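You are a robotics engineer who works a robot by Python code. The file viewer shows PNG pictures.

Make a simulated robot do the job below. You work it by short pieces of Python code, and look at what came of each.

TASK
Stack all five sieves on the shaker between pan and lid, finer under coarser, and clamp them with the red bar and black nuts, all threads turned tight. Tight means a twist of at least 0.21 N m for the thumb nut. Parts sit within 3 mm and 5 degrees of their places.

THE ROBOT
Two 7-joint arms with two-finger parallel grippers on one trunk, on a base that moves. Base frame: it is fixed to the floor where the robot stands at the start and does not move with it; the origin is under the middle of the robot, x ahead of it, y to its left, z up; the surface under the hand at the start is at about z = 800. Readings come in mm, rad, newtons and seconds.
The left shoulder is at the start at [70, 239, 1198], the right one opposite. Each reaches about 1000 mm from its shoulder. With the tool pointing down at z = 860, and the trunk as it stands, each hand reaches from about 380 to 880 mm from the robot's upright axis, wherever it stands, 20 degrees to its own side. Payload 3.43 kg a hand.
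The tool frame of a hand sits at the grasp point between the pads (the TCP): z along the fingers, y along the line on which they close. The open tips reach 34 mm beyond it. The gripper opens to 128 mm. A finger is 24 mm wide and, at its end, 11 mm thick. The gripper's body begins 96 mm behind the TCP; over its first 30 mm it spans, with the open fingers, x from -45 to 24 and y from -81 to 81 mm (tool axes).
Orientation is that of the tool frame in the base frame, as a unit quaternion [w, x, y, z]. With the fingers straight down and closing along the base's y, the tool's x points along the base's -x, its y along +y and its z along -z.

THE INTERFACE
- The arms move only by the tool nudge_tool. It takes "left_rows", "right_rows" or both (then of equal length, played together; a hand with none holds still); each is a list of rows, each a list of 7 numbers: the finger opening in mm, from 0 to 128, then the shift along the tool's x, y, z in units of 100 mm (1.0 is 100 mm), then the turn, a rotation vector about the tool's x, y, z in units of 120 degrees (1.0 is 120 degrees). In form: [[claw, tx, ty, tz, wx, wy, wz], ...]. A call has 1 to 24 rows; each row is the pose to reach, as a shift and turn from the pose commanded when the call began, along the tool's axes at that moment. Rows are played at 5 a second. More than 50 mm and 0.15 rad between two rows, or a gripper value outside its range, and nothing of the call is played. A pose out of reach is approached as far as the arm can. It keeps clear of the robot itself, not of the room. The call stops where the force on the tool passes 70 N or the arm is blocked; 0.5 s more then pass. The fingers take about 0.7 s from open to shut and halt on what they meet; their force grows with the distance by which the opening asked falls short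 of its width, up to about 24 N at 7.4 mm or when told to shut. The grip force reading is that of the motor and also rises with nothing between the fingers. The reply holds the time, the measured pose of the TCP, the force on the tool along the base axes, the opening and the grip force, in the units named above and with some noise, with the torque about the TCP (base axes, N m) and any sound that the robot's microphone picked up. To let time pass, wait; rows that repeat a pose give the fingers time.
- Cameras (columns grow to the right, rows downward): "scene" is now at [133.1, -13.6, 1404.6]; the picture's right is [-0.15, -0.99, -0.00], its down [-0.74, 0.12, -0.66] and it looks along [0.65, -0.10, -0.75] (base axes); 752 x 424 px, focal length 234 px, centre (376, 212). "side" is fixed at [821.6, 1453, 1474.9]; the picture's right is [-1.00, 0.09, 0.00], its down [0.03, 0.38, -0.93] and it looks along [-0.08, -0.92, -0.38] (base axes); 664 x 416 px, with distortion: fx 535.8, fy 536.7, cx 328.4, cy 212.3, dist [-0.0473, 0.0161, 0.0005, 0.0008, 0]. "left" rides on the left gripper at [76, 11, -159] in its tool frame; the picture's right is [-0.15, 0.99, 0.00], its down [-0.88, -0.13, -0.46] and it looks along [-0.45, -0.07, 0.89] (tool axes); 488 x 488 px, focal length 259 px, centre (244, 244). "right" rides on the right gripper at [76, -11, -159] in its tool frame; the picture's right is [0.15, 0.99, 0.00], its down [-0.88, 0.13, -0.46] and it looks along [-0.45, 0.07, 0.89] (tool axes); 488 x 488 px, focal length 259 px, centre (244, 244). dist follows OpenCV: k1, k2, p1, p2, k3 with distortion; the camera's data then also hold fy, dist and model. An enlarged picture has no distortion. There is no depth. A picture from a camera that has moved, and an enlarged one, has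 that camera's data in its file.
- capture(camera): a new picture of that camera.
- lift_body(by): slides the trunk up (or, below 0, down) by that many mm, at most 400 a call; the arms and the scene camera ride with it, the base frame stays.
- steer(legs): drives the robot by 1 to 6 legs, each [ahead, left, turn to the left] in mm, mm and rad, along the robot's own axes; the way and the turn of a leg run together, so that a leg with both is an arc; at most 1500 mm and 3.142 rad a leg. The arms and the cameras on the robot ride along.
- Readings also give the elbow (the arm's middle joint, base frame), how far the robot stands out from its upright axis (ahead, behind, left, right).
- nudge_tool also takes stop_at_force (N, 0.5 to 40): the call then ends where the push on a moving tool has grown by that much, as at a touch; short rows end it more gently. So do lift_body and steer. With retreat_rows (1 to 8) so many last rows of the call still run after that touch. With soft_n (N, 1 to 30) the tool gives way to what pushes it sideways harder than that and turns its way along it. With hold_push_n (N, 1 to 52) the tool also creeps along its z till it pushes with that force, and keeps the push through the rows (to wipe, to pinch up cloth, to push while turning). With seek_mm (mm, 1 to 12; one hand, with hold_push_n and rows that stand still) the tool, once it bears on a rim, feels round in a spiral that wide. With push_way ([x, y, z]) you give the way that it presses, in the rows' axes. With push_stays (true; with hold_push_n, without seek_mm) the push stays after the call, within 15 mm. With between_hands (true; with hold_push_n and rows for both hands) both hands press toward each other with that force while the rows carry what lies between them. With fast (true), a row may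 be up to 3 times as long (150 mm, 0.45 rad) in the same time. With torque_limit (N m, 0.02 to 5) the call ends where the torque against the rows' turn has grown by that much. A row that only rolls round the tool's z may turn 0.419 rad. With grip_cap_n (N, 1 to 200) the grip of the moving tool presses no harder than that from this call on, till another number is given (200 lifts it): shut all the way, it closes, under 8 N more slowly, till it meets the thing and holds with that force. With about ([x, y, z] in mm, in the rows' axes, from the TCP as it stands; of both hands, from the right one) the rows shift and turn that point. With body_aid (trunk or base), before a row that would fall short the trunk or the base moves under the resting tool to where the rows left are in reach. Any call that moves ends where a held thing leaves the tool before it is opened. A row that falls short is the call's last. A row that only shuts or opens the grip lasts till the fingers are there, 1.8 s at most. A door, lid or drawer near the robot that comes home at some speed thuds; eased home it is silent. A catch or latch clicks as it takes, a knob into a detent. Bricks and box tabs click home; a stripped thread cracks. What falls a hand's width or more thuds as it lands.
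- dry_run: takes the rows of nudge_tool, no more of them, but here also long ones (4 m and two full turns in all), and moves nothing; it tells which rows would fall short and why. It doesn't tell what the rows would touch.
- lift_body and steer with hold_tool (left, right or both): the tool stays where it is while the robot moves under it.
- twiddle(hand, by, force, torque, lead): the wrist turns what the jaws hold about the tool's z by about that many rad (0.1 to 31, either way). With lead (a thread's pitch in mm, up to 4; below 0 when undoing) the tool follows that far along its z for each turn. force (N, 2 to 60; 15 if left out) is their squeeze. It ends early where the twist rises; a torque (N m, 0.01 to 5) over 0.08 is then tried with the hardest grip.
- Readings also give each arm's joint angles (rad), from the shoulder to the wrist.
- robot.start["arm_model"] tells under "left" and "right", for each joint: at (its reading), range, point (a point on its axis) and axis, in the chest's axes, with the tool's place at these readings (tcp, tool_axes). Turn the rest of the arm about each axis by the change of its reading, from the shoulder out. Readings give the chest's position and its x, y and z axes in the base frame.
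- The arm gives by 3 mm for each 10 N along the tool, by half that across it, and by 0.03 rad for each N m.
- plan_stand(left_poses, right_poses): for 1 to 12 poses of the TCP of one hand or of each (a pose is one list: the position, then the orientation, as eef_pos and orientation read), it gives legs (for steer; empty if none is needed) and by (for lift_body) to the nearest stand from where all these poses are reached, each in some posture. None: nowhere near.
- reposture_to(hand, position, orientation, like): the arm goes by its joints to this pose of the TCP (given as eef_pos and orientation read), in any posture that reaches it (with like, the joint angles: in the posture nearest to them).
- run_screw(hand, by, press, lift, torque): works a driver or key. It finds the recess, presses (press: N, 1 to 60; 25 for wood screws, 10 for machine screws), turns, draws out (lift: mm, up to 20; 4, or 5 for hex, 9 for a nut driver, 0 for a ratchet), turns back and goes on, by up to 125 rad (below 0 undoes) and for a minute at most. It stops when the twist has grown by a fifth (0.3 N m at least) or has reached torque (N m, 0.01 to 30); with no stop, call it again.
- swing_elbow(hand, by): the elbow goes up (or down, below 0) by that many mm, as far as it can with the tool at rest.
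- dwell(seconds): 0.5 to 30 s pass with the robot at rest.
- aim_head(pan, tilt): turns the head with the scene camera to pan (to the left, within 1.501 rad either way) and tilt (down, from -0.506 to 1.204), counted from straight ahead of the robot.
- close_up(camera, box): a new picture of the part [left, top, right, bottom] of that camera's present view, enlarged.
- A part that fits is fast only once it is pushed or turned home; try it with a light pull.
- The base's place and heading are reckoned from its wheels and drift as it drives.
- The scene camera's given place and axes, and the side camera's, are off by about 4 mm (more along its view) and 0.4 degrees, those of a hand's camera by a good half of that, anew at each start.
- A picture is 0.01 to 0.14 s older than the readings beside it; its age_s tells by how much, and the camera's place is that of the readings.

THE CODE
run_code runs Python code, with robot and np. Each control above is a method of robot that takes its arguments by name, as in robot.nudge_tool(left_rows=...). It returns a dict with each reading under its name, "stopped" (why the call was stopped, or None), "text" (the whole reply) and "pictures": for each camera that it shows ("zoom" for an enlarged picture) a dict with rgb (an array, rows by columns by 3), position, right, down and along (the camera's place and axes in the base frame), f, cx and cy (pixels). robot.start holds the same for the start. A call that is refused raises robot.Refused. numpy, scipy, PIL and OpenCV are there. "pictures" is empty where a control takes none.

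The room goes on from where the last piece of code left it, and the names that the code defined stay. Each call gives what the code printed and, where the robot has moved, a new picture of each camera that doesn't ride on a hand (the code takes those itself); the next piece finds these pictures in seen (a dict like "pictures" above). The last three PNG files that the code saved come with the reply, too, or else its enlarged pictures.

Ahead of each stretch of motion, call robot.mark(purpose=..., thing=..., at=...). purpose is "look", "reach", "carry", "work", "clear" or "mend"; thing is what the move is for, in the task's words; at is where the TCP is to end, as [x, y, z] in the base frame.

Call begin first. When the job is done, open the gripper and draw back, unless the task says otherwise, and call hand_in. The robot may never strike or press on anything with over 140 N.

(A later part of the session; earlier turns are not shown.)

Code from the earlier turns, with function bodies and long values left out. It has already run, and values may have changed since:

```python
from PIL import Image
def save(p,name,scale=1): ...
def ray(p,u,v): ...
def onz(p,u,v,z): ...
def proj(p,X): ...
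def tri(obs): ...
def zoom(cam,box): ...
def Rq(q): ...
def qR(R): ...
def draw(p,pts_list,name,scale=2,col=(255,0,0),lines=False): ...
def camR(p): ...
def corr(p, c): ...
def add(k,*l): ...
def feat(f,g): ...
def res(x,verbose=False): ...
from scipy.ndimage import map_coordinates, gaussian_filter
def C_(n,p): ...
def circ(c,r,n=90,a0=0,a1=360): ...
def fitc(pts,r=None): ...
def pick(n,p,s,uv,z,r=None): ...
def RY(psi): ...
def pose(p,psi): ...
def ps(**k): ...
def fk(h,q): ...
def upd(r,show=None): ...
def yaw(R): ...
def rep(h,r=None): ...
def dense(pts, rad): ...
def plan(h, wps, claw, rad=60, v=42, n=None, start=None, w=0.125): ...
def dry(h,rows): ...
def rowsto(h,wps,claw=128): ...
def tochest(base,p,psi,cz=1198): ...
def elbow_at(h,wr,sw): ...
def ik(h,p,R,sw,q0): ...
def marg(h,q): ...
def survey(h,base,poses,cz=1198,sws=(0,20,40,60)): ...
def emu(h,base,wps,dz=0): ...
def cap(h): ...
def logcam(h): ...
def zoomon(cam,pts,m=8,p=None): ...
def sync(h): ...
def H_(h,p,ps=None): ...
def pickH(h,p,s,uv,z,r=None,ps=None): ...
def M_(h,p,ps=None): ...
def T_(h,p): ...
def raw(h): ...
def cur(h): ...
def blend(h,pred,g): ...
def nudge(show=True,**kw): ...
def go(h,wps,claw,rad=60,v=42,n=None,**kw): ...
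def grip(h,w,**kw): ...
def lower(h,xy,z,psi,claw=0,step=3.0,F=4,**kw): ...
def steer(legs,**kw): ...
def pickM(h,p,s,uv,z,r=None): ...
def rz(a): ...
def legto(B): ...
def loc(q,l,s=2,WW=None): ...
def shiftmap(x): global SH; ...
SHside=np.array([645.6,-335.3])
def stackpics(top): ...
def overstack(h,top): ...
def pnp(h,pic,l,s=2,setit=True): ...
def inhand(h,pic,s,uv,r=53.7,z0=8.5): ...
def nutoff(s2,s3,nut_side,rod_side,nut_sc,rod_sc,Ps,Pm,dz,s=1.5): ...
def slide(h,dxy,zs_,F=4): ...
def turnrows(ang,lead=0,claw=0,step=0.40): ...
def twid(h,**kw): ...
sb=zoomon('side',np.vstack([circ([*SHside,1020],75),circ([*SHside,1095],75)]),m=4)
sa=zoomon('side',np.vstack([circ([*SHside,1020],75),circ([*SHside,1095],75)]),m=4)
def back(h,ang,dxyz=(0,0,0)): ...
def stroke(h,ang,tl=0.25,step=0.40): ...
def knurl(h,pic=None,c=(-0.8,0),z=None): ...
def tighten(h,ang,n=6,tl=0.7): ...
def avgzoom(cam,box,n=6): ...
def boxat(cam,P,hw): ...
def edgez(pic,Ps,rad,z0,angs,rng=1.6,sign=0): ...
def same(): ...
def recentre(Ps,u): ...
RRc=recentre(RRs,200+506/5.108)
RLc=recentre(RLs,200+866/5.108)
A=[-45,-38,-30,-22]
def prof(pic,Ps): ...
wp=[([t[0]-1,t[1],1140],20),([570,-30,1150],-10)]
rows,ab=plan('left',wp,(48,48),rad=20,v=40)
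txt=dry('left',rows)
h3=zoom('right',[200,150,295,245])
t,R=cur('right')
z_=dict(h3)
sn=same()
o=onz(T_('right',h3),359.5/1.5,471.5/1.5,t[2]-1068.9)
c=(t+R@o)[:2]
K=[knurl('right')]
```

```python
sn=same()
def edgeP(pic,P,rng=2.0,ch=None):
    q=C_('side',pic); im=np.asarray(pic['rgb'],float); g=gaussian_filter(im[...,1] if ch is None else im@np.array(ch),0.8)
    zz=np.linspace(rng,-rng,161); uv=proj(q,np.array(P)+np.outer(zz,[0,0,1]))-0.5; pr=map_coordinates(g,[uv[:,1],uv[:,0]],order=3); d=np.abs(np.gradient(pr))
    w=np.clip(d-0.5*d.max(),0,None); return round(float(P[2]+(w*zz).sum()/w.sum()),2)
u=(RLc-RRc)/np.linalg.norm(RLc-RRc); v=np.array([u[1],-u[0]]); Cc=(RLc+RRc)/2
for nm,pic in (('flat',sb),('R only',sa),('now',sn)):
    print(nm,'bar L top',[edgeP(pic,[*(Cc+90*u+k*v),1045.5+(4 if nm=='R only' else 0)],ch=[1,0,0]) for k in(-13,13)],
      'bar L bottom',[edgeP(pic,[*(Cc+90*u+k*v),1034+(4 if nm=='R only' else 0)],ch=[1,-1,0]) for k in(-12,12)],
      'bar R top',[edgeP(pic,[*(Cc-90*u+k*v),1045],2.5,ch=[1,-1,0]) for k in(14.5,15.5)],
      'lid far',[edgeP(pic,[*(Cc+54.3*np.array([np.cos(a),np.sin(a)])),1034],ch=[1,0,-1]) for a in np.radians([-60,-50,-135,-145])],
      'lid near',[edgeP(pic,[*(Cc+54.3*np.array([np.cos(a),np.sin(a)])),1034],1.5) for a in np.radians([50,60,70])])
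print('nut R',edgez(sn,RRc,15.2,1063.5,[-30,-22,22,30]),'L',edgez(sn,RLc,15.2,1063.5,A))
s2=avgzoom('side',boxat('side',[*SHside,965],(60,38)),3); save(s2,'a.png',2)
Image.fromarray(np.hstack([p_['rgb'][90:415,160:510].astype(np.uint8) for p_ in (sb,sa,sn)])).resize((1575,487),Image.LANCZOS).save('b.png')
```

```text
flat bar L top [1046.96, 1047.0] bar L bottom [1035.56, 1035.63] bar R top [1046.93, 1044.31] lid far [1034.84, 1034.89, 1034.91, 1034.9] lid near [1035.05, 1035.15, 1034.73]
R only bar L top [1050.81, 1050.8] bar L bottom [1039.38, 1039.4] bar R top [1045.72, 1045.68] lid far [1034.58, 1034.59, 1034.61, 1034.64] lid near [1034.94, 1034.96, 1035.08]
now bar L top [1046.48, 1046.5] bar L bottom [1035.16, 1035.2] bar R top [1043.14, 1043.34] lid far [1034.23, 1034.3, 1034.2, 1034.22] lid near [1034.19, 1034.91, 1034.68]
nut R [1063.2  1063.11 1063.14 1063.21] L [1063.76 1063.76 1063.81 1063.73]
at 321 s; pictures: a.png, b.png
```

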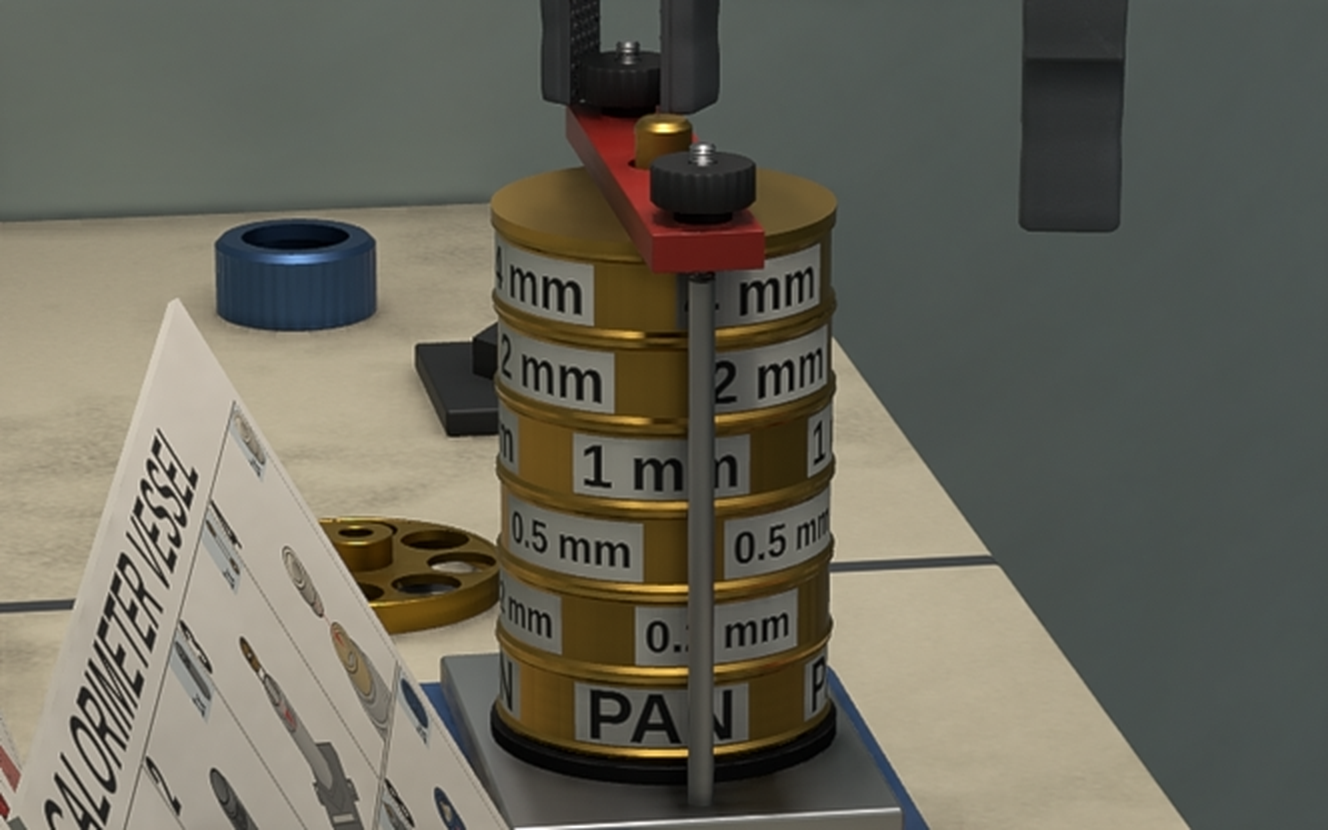

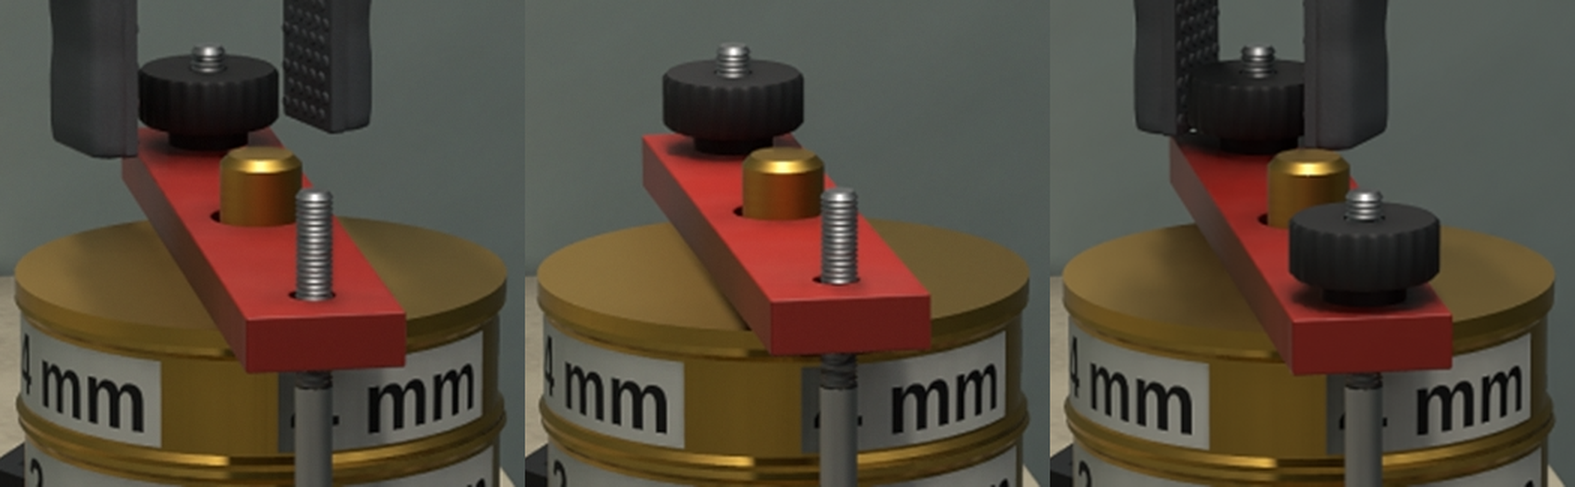

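```python
print(cur('right'), cur('left'))
```

```text
(array([ 643.14, -415.08, 1083.31]), array([[ 0.52,  0.86, -0.  ],
       [ 0.86, -0.52,  0.  ],
       [-0.  , -0.  , -1.  ]])) (array([ 570.01,  -29.71, 1149.61]), array([[-0.99,  0.17, -0.  ],
       [ 0.17,  0.99, -0.  ],
       [ 0.  , -0.  , -1.  ]]))
at 321 s; pictures: none, as the robot has not moved
```

```python
t=cur('right')[0]
rows,ab=plan('right',[([t[0],t[1],1140],-120),([560,-540,1150],-105)],48,rad=20,v=36)
print(ab); print(dry('right',rows))
```

```text
[[ 643.14 -415.08 1091.65 -121.01]
 [ 643.14 -415.08 1116.67 -120.49]
 [ 633.77 -429.15 1141.   -118.34]
 [ 615.33 -456.86 1143.34 -114.98]
 [ 596.89 -484.57 1145.56 -111.66]
 [ 578.44 -512.29 1147.78 -108.33]
 [ 564.61 -533.07 1149.45 -105.83]
 [ 560.   -540.   1150.   -105.  ]]
every row is in reach
at 321 s; pictures: scene, side
```

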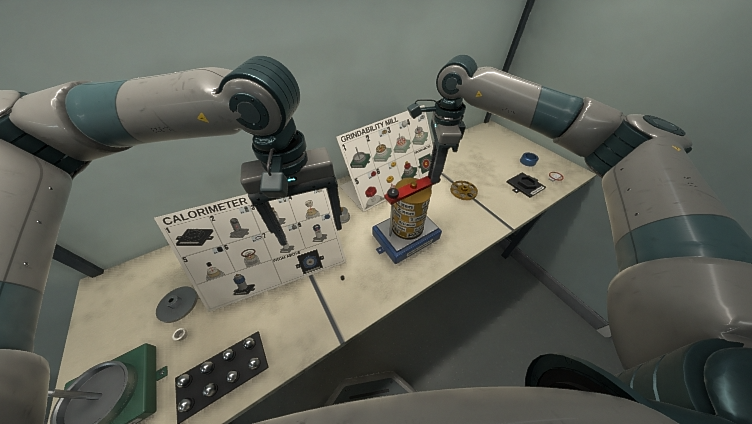

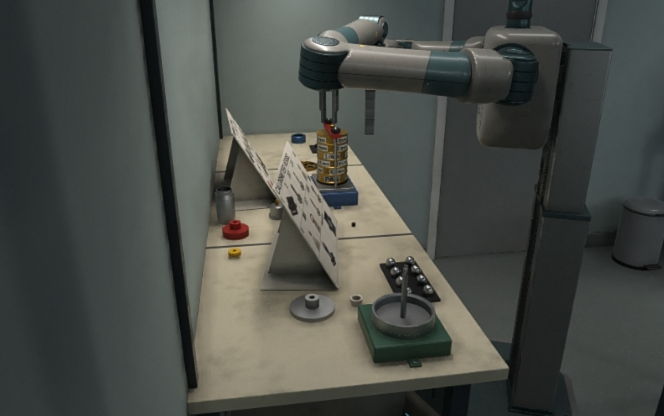

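```python
save(zoom('scene',[360,160,490,275]),'a.png',1)
save(zoom('scene',[310,250,380,310]),'b.png',1)
save(zoom('side',[290,110,380,215]),'c.png',1)
```

```text
at 321 s; pictures: a.png, b.png, c.png
```

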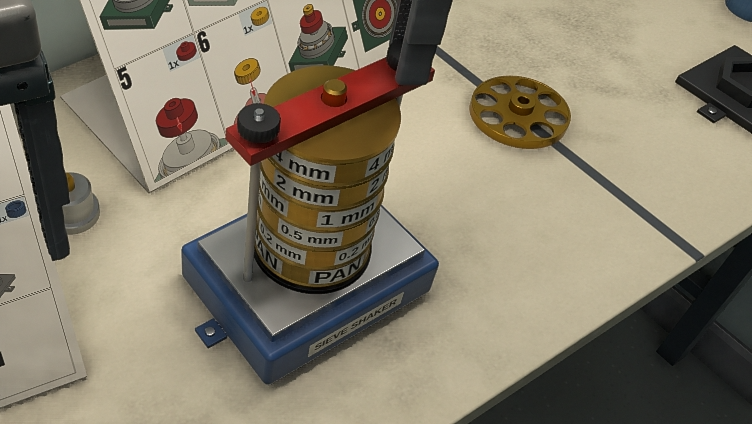

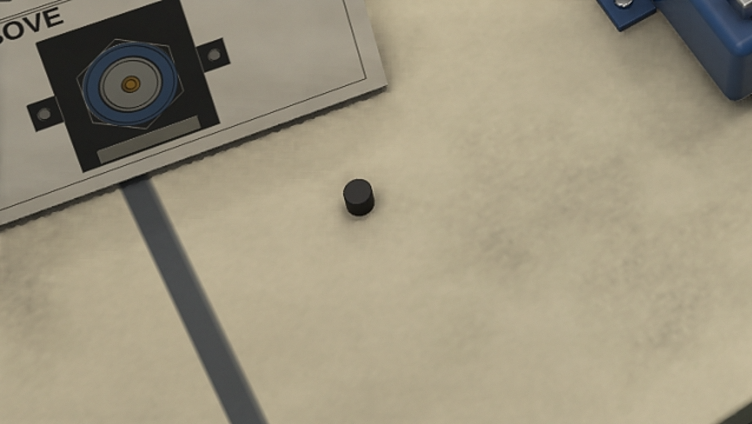

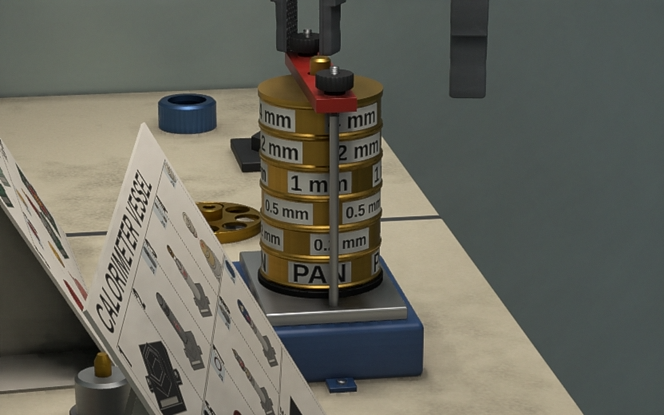

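```python
robot.mark(purpose='clear',thing='black nut (right)',at=[560,-540,1150])
r=grip('right',48); print(r['text'][:600])
t=cur('right')[0]
r=go('right',[([t[0],t[1],1145],-120),([560,-540,1150],-105)],(48,100),rad=20,v=32)
print(r['text'][:1200])
```

```text
right t=321.8 [ 643.23 -415.36 1082.99] yaw -121.3 tilt [-0.4  0.7] F [-0.5, 0.0, 1.2] T [0.01, -0.01, -0.03] w 48.1 g 0.1 stop: None
   q [1.459, 0.764, -1.333, 1.703, -1.635, 1.733, -0.452] elbow [340.4, -562.9, 1269.0] base [143.5, 53.3, -0.357] chest [148.9, 52.4, 1297.7]
   | right joints allow a turn about the tool's z of: [3.491, -2.443]
   raw [643.4, -415.9, 1082.4]
clock: 321.8
left_eef_pos: [570.3, -29.6, 1149.2]
left_orientation: [-0.001, 0.085, 0.996, -0.002]
left_contact_force: [-0.7, 0.0, 0.4]
left_mean force: [0.41, 0.27, -0.07]
left_wrist_torque: [-0.02, 0.01, 0.0]
left_grip_width: 99.5
left_finger_force: 0.1
left_joint angles: [1.649, 0.461, -1.374, 2.238, -1.374, 1.705, -1.159]
left_elbow: [724.5, 270.1, 1335.9]
right_eef_pos: [643.4, -415.9, 1082.4]
right_orientation: [0.0, 0.873, 0.488, 0.001]
right_contact_force: [-0.5, 0.0, 1.2]
right_mean force: [-0.48, -0.2, -0.2]
right_wrist_torque: [0.01, -0.01, -0.03]
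right_grip_width: 48.1
right_finger
right t=325.0 [ 559.83 -540.03 1150.42] yaw -105.0 tilt [ 0.3 -1.5] F [0.4, 0.0, -0.1] T [-0.03, -0.01, 0.01] w 100.2 g 0.1 stop: None
   q [1.569, 1.031, -1.316, 1.707, -1.545, 1.82, -0.986] elbow [237.1, -607.2, 1308.6] base [143.4, 53.3, -0.359] chest [149.3, 53.2, 1295.4]
   | right joints allow a turn about the tool's z of: [4.014, -1.92]
   raw [559.5, -540.1, 1151.2]
clock: 325.0
left_eef_pos: [569.9, -30.0, 1149.4]
left_orientation: [-0.001, 0.085, 0.996, -0.002]
left_contact_force: [0.3, 0.8, -0.1]
left_wrist_torque: [-0.03, 0.0, 0.02]
left_grip_width: 99.5
left_finger_force: 0.1
left_joint angles: [1.658, 0.463, -1.384, 2.236, -1.372, 1.696, -1.162]
left_elbow: [721.2, 268.0, 1336.3]
right_eef_pos: [559.5, -540.1, 1151.2]
right_orientation: [0.002, 0.794, 0.608, -0.001]
right_contact_force: [0.4, 0.0, -0.1]
right_wrist_torque: [-0.03, -0.01, 0.01]
right_grip_width: 100.2
right_finger_force: 0.1
right_joint angles: [1.569, 1.031, -1.316, 1.707, -1.545, 1.82, -0.986]
right_elbow: [237.1, -607.2, 1308.6]
right joints allow a turn about the tool's z of: [4.014, -1.92]
trunk travel left (down, up): [-778.0, 162.0]
robot x, y, heading: [143.4, 53.3, -0.359]
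stands out: [665.0, 299.0, 471.0, 671.0]
chest position: [149.3, 53.2, 1295.4]
chest axes: [[0.937, -0.3494, -0.004], [0.3494, 0.937, 0.0011], [0.0034, -0.0025, 1.0]]
head pan, tilt: [-0.155, 0.848]
at 325 s; pictures: scene, side
```

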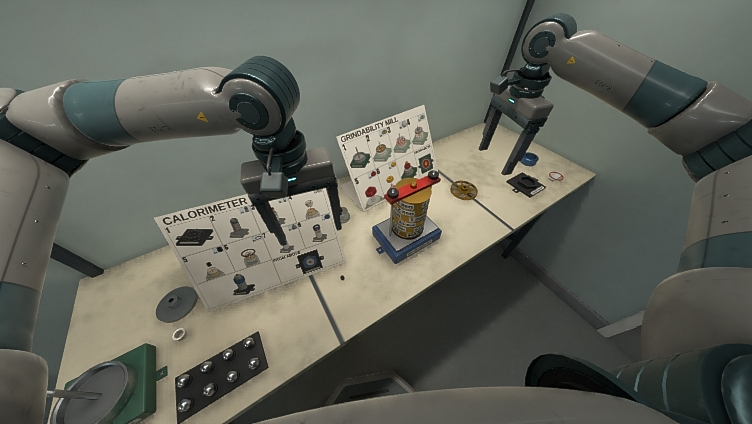

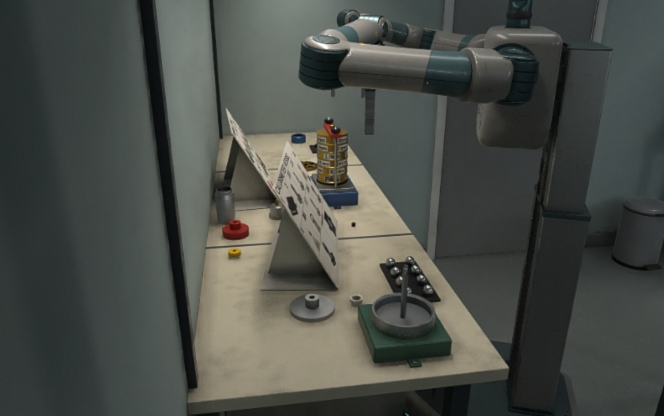

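```python
from PIL import Image
save(zoom('scene',[360,160,470,270]),'a.png',1)
save(zoom('side',[290,110,380,210]),'b.png',1)
a=robot.start['pictures']['side']['rgb']; b=cap('side')['rgb']
im=np.concatenate([a[90:400,190:520],b[90:400,190:520]],1)
Image.fromarray(im.astype(np.uint8)).resize((im.shape[1]*2,im.shape[0]*2),Image.LANCZOS).save('c.png')
```

```text
at 325 s; pictures: a.png, b.png, c.png
```

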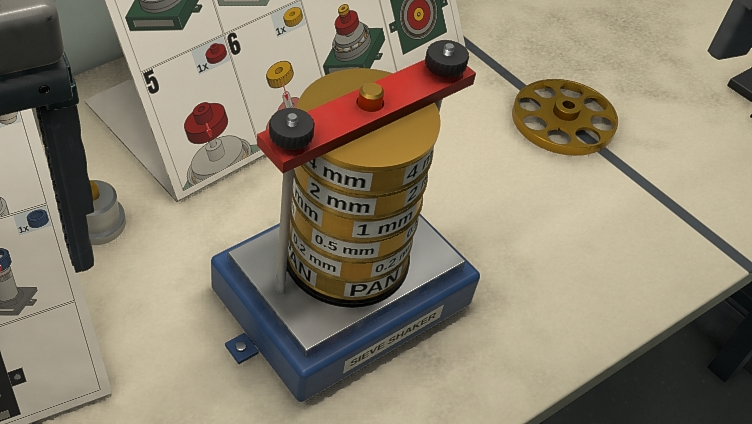

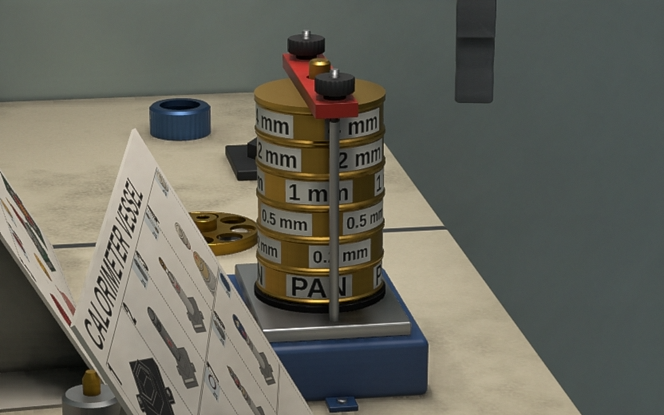

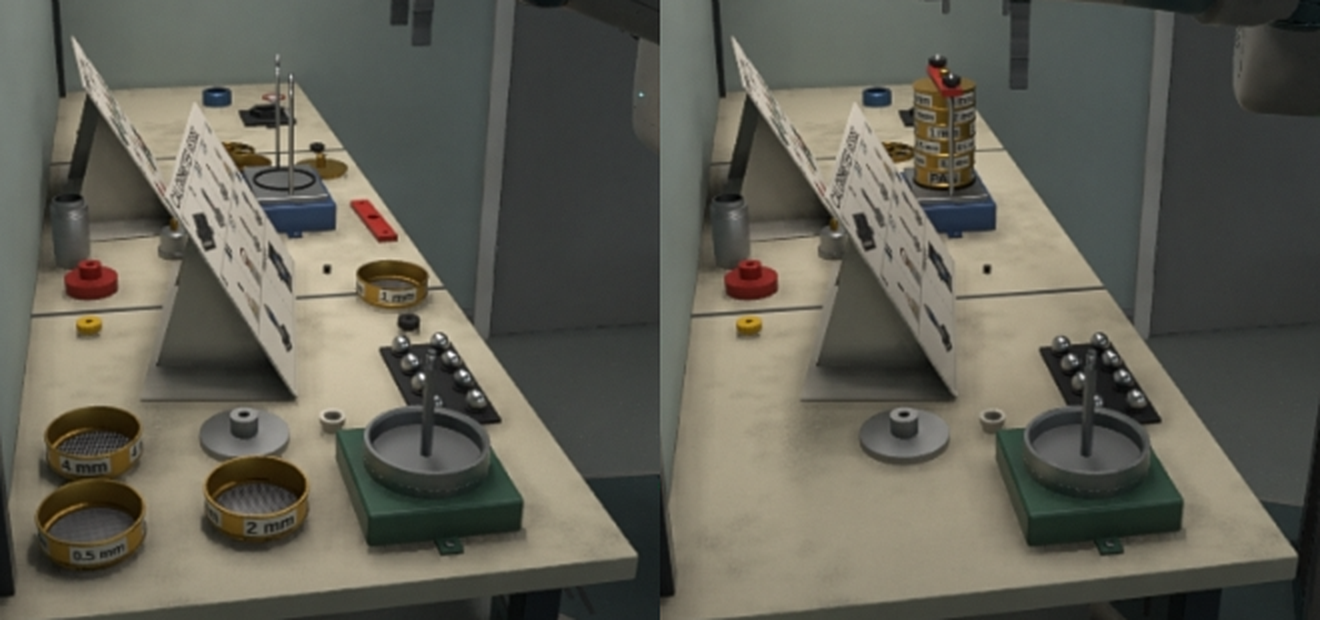

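Request:
hand_in()

```text
Handed in.
```

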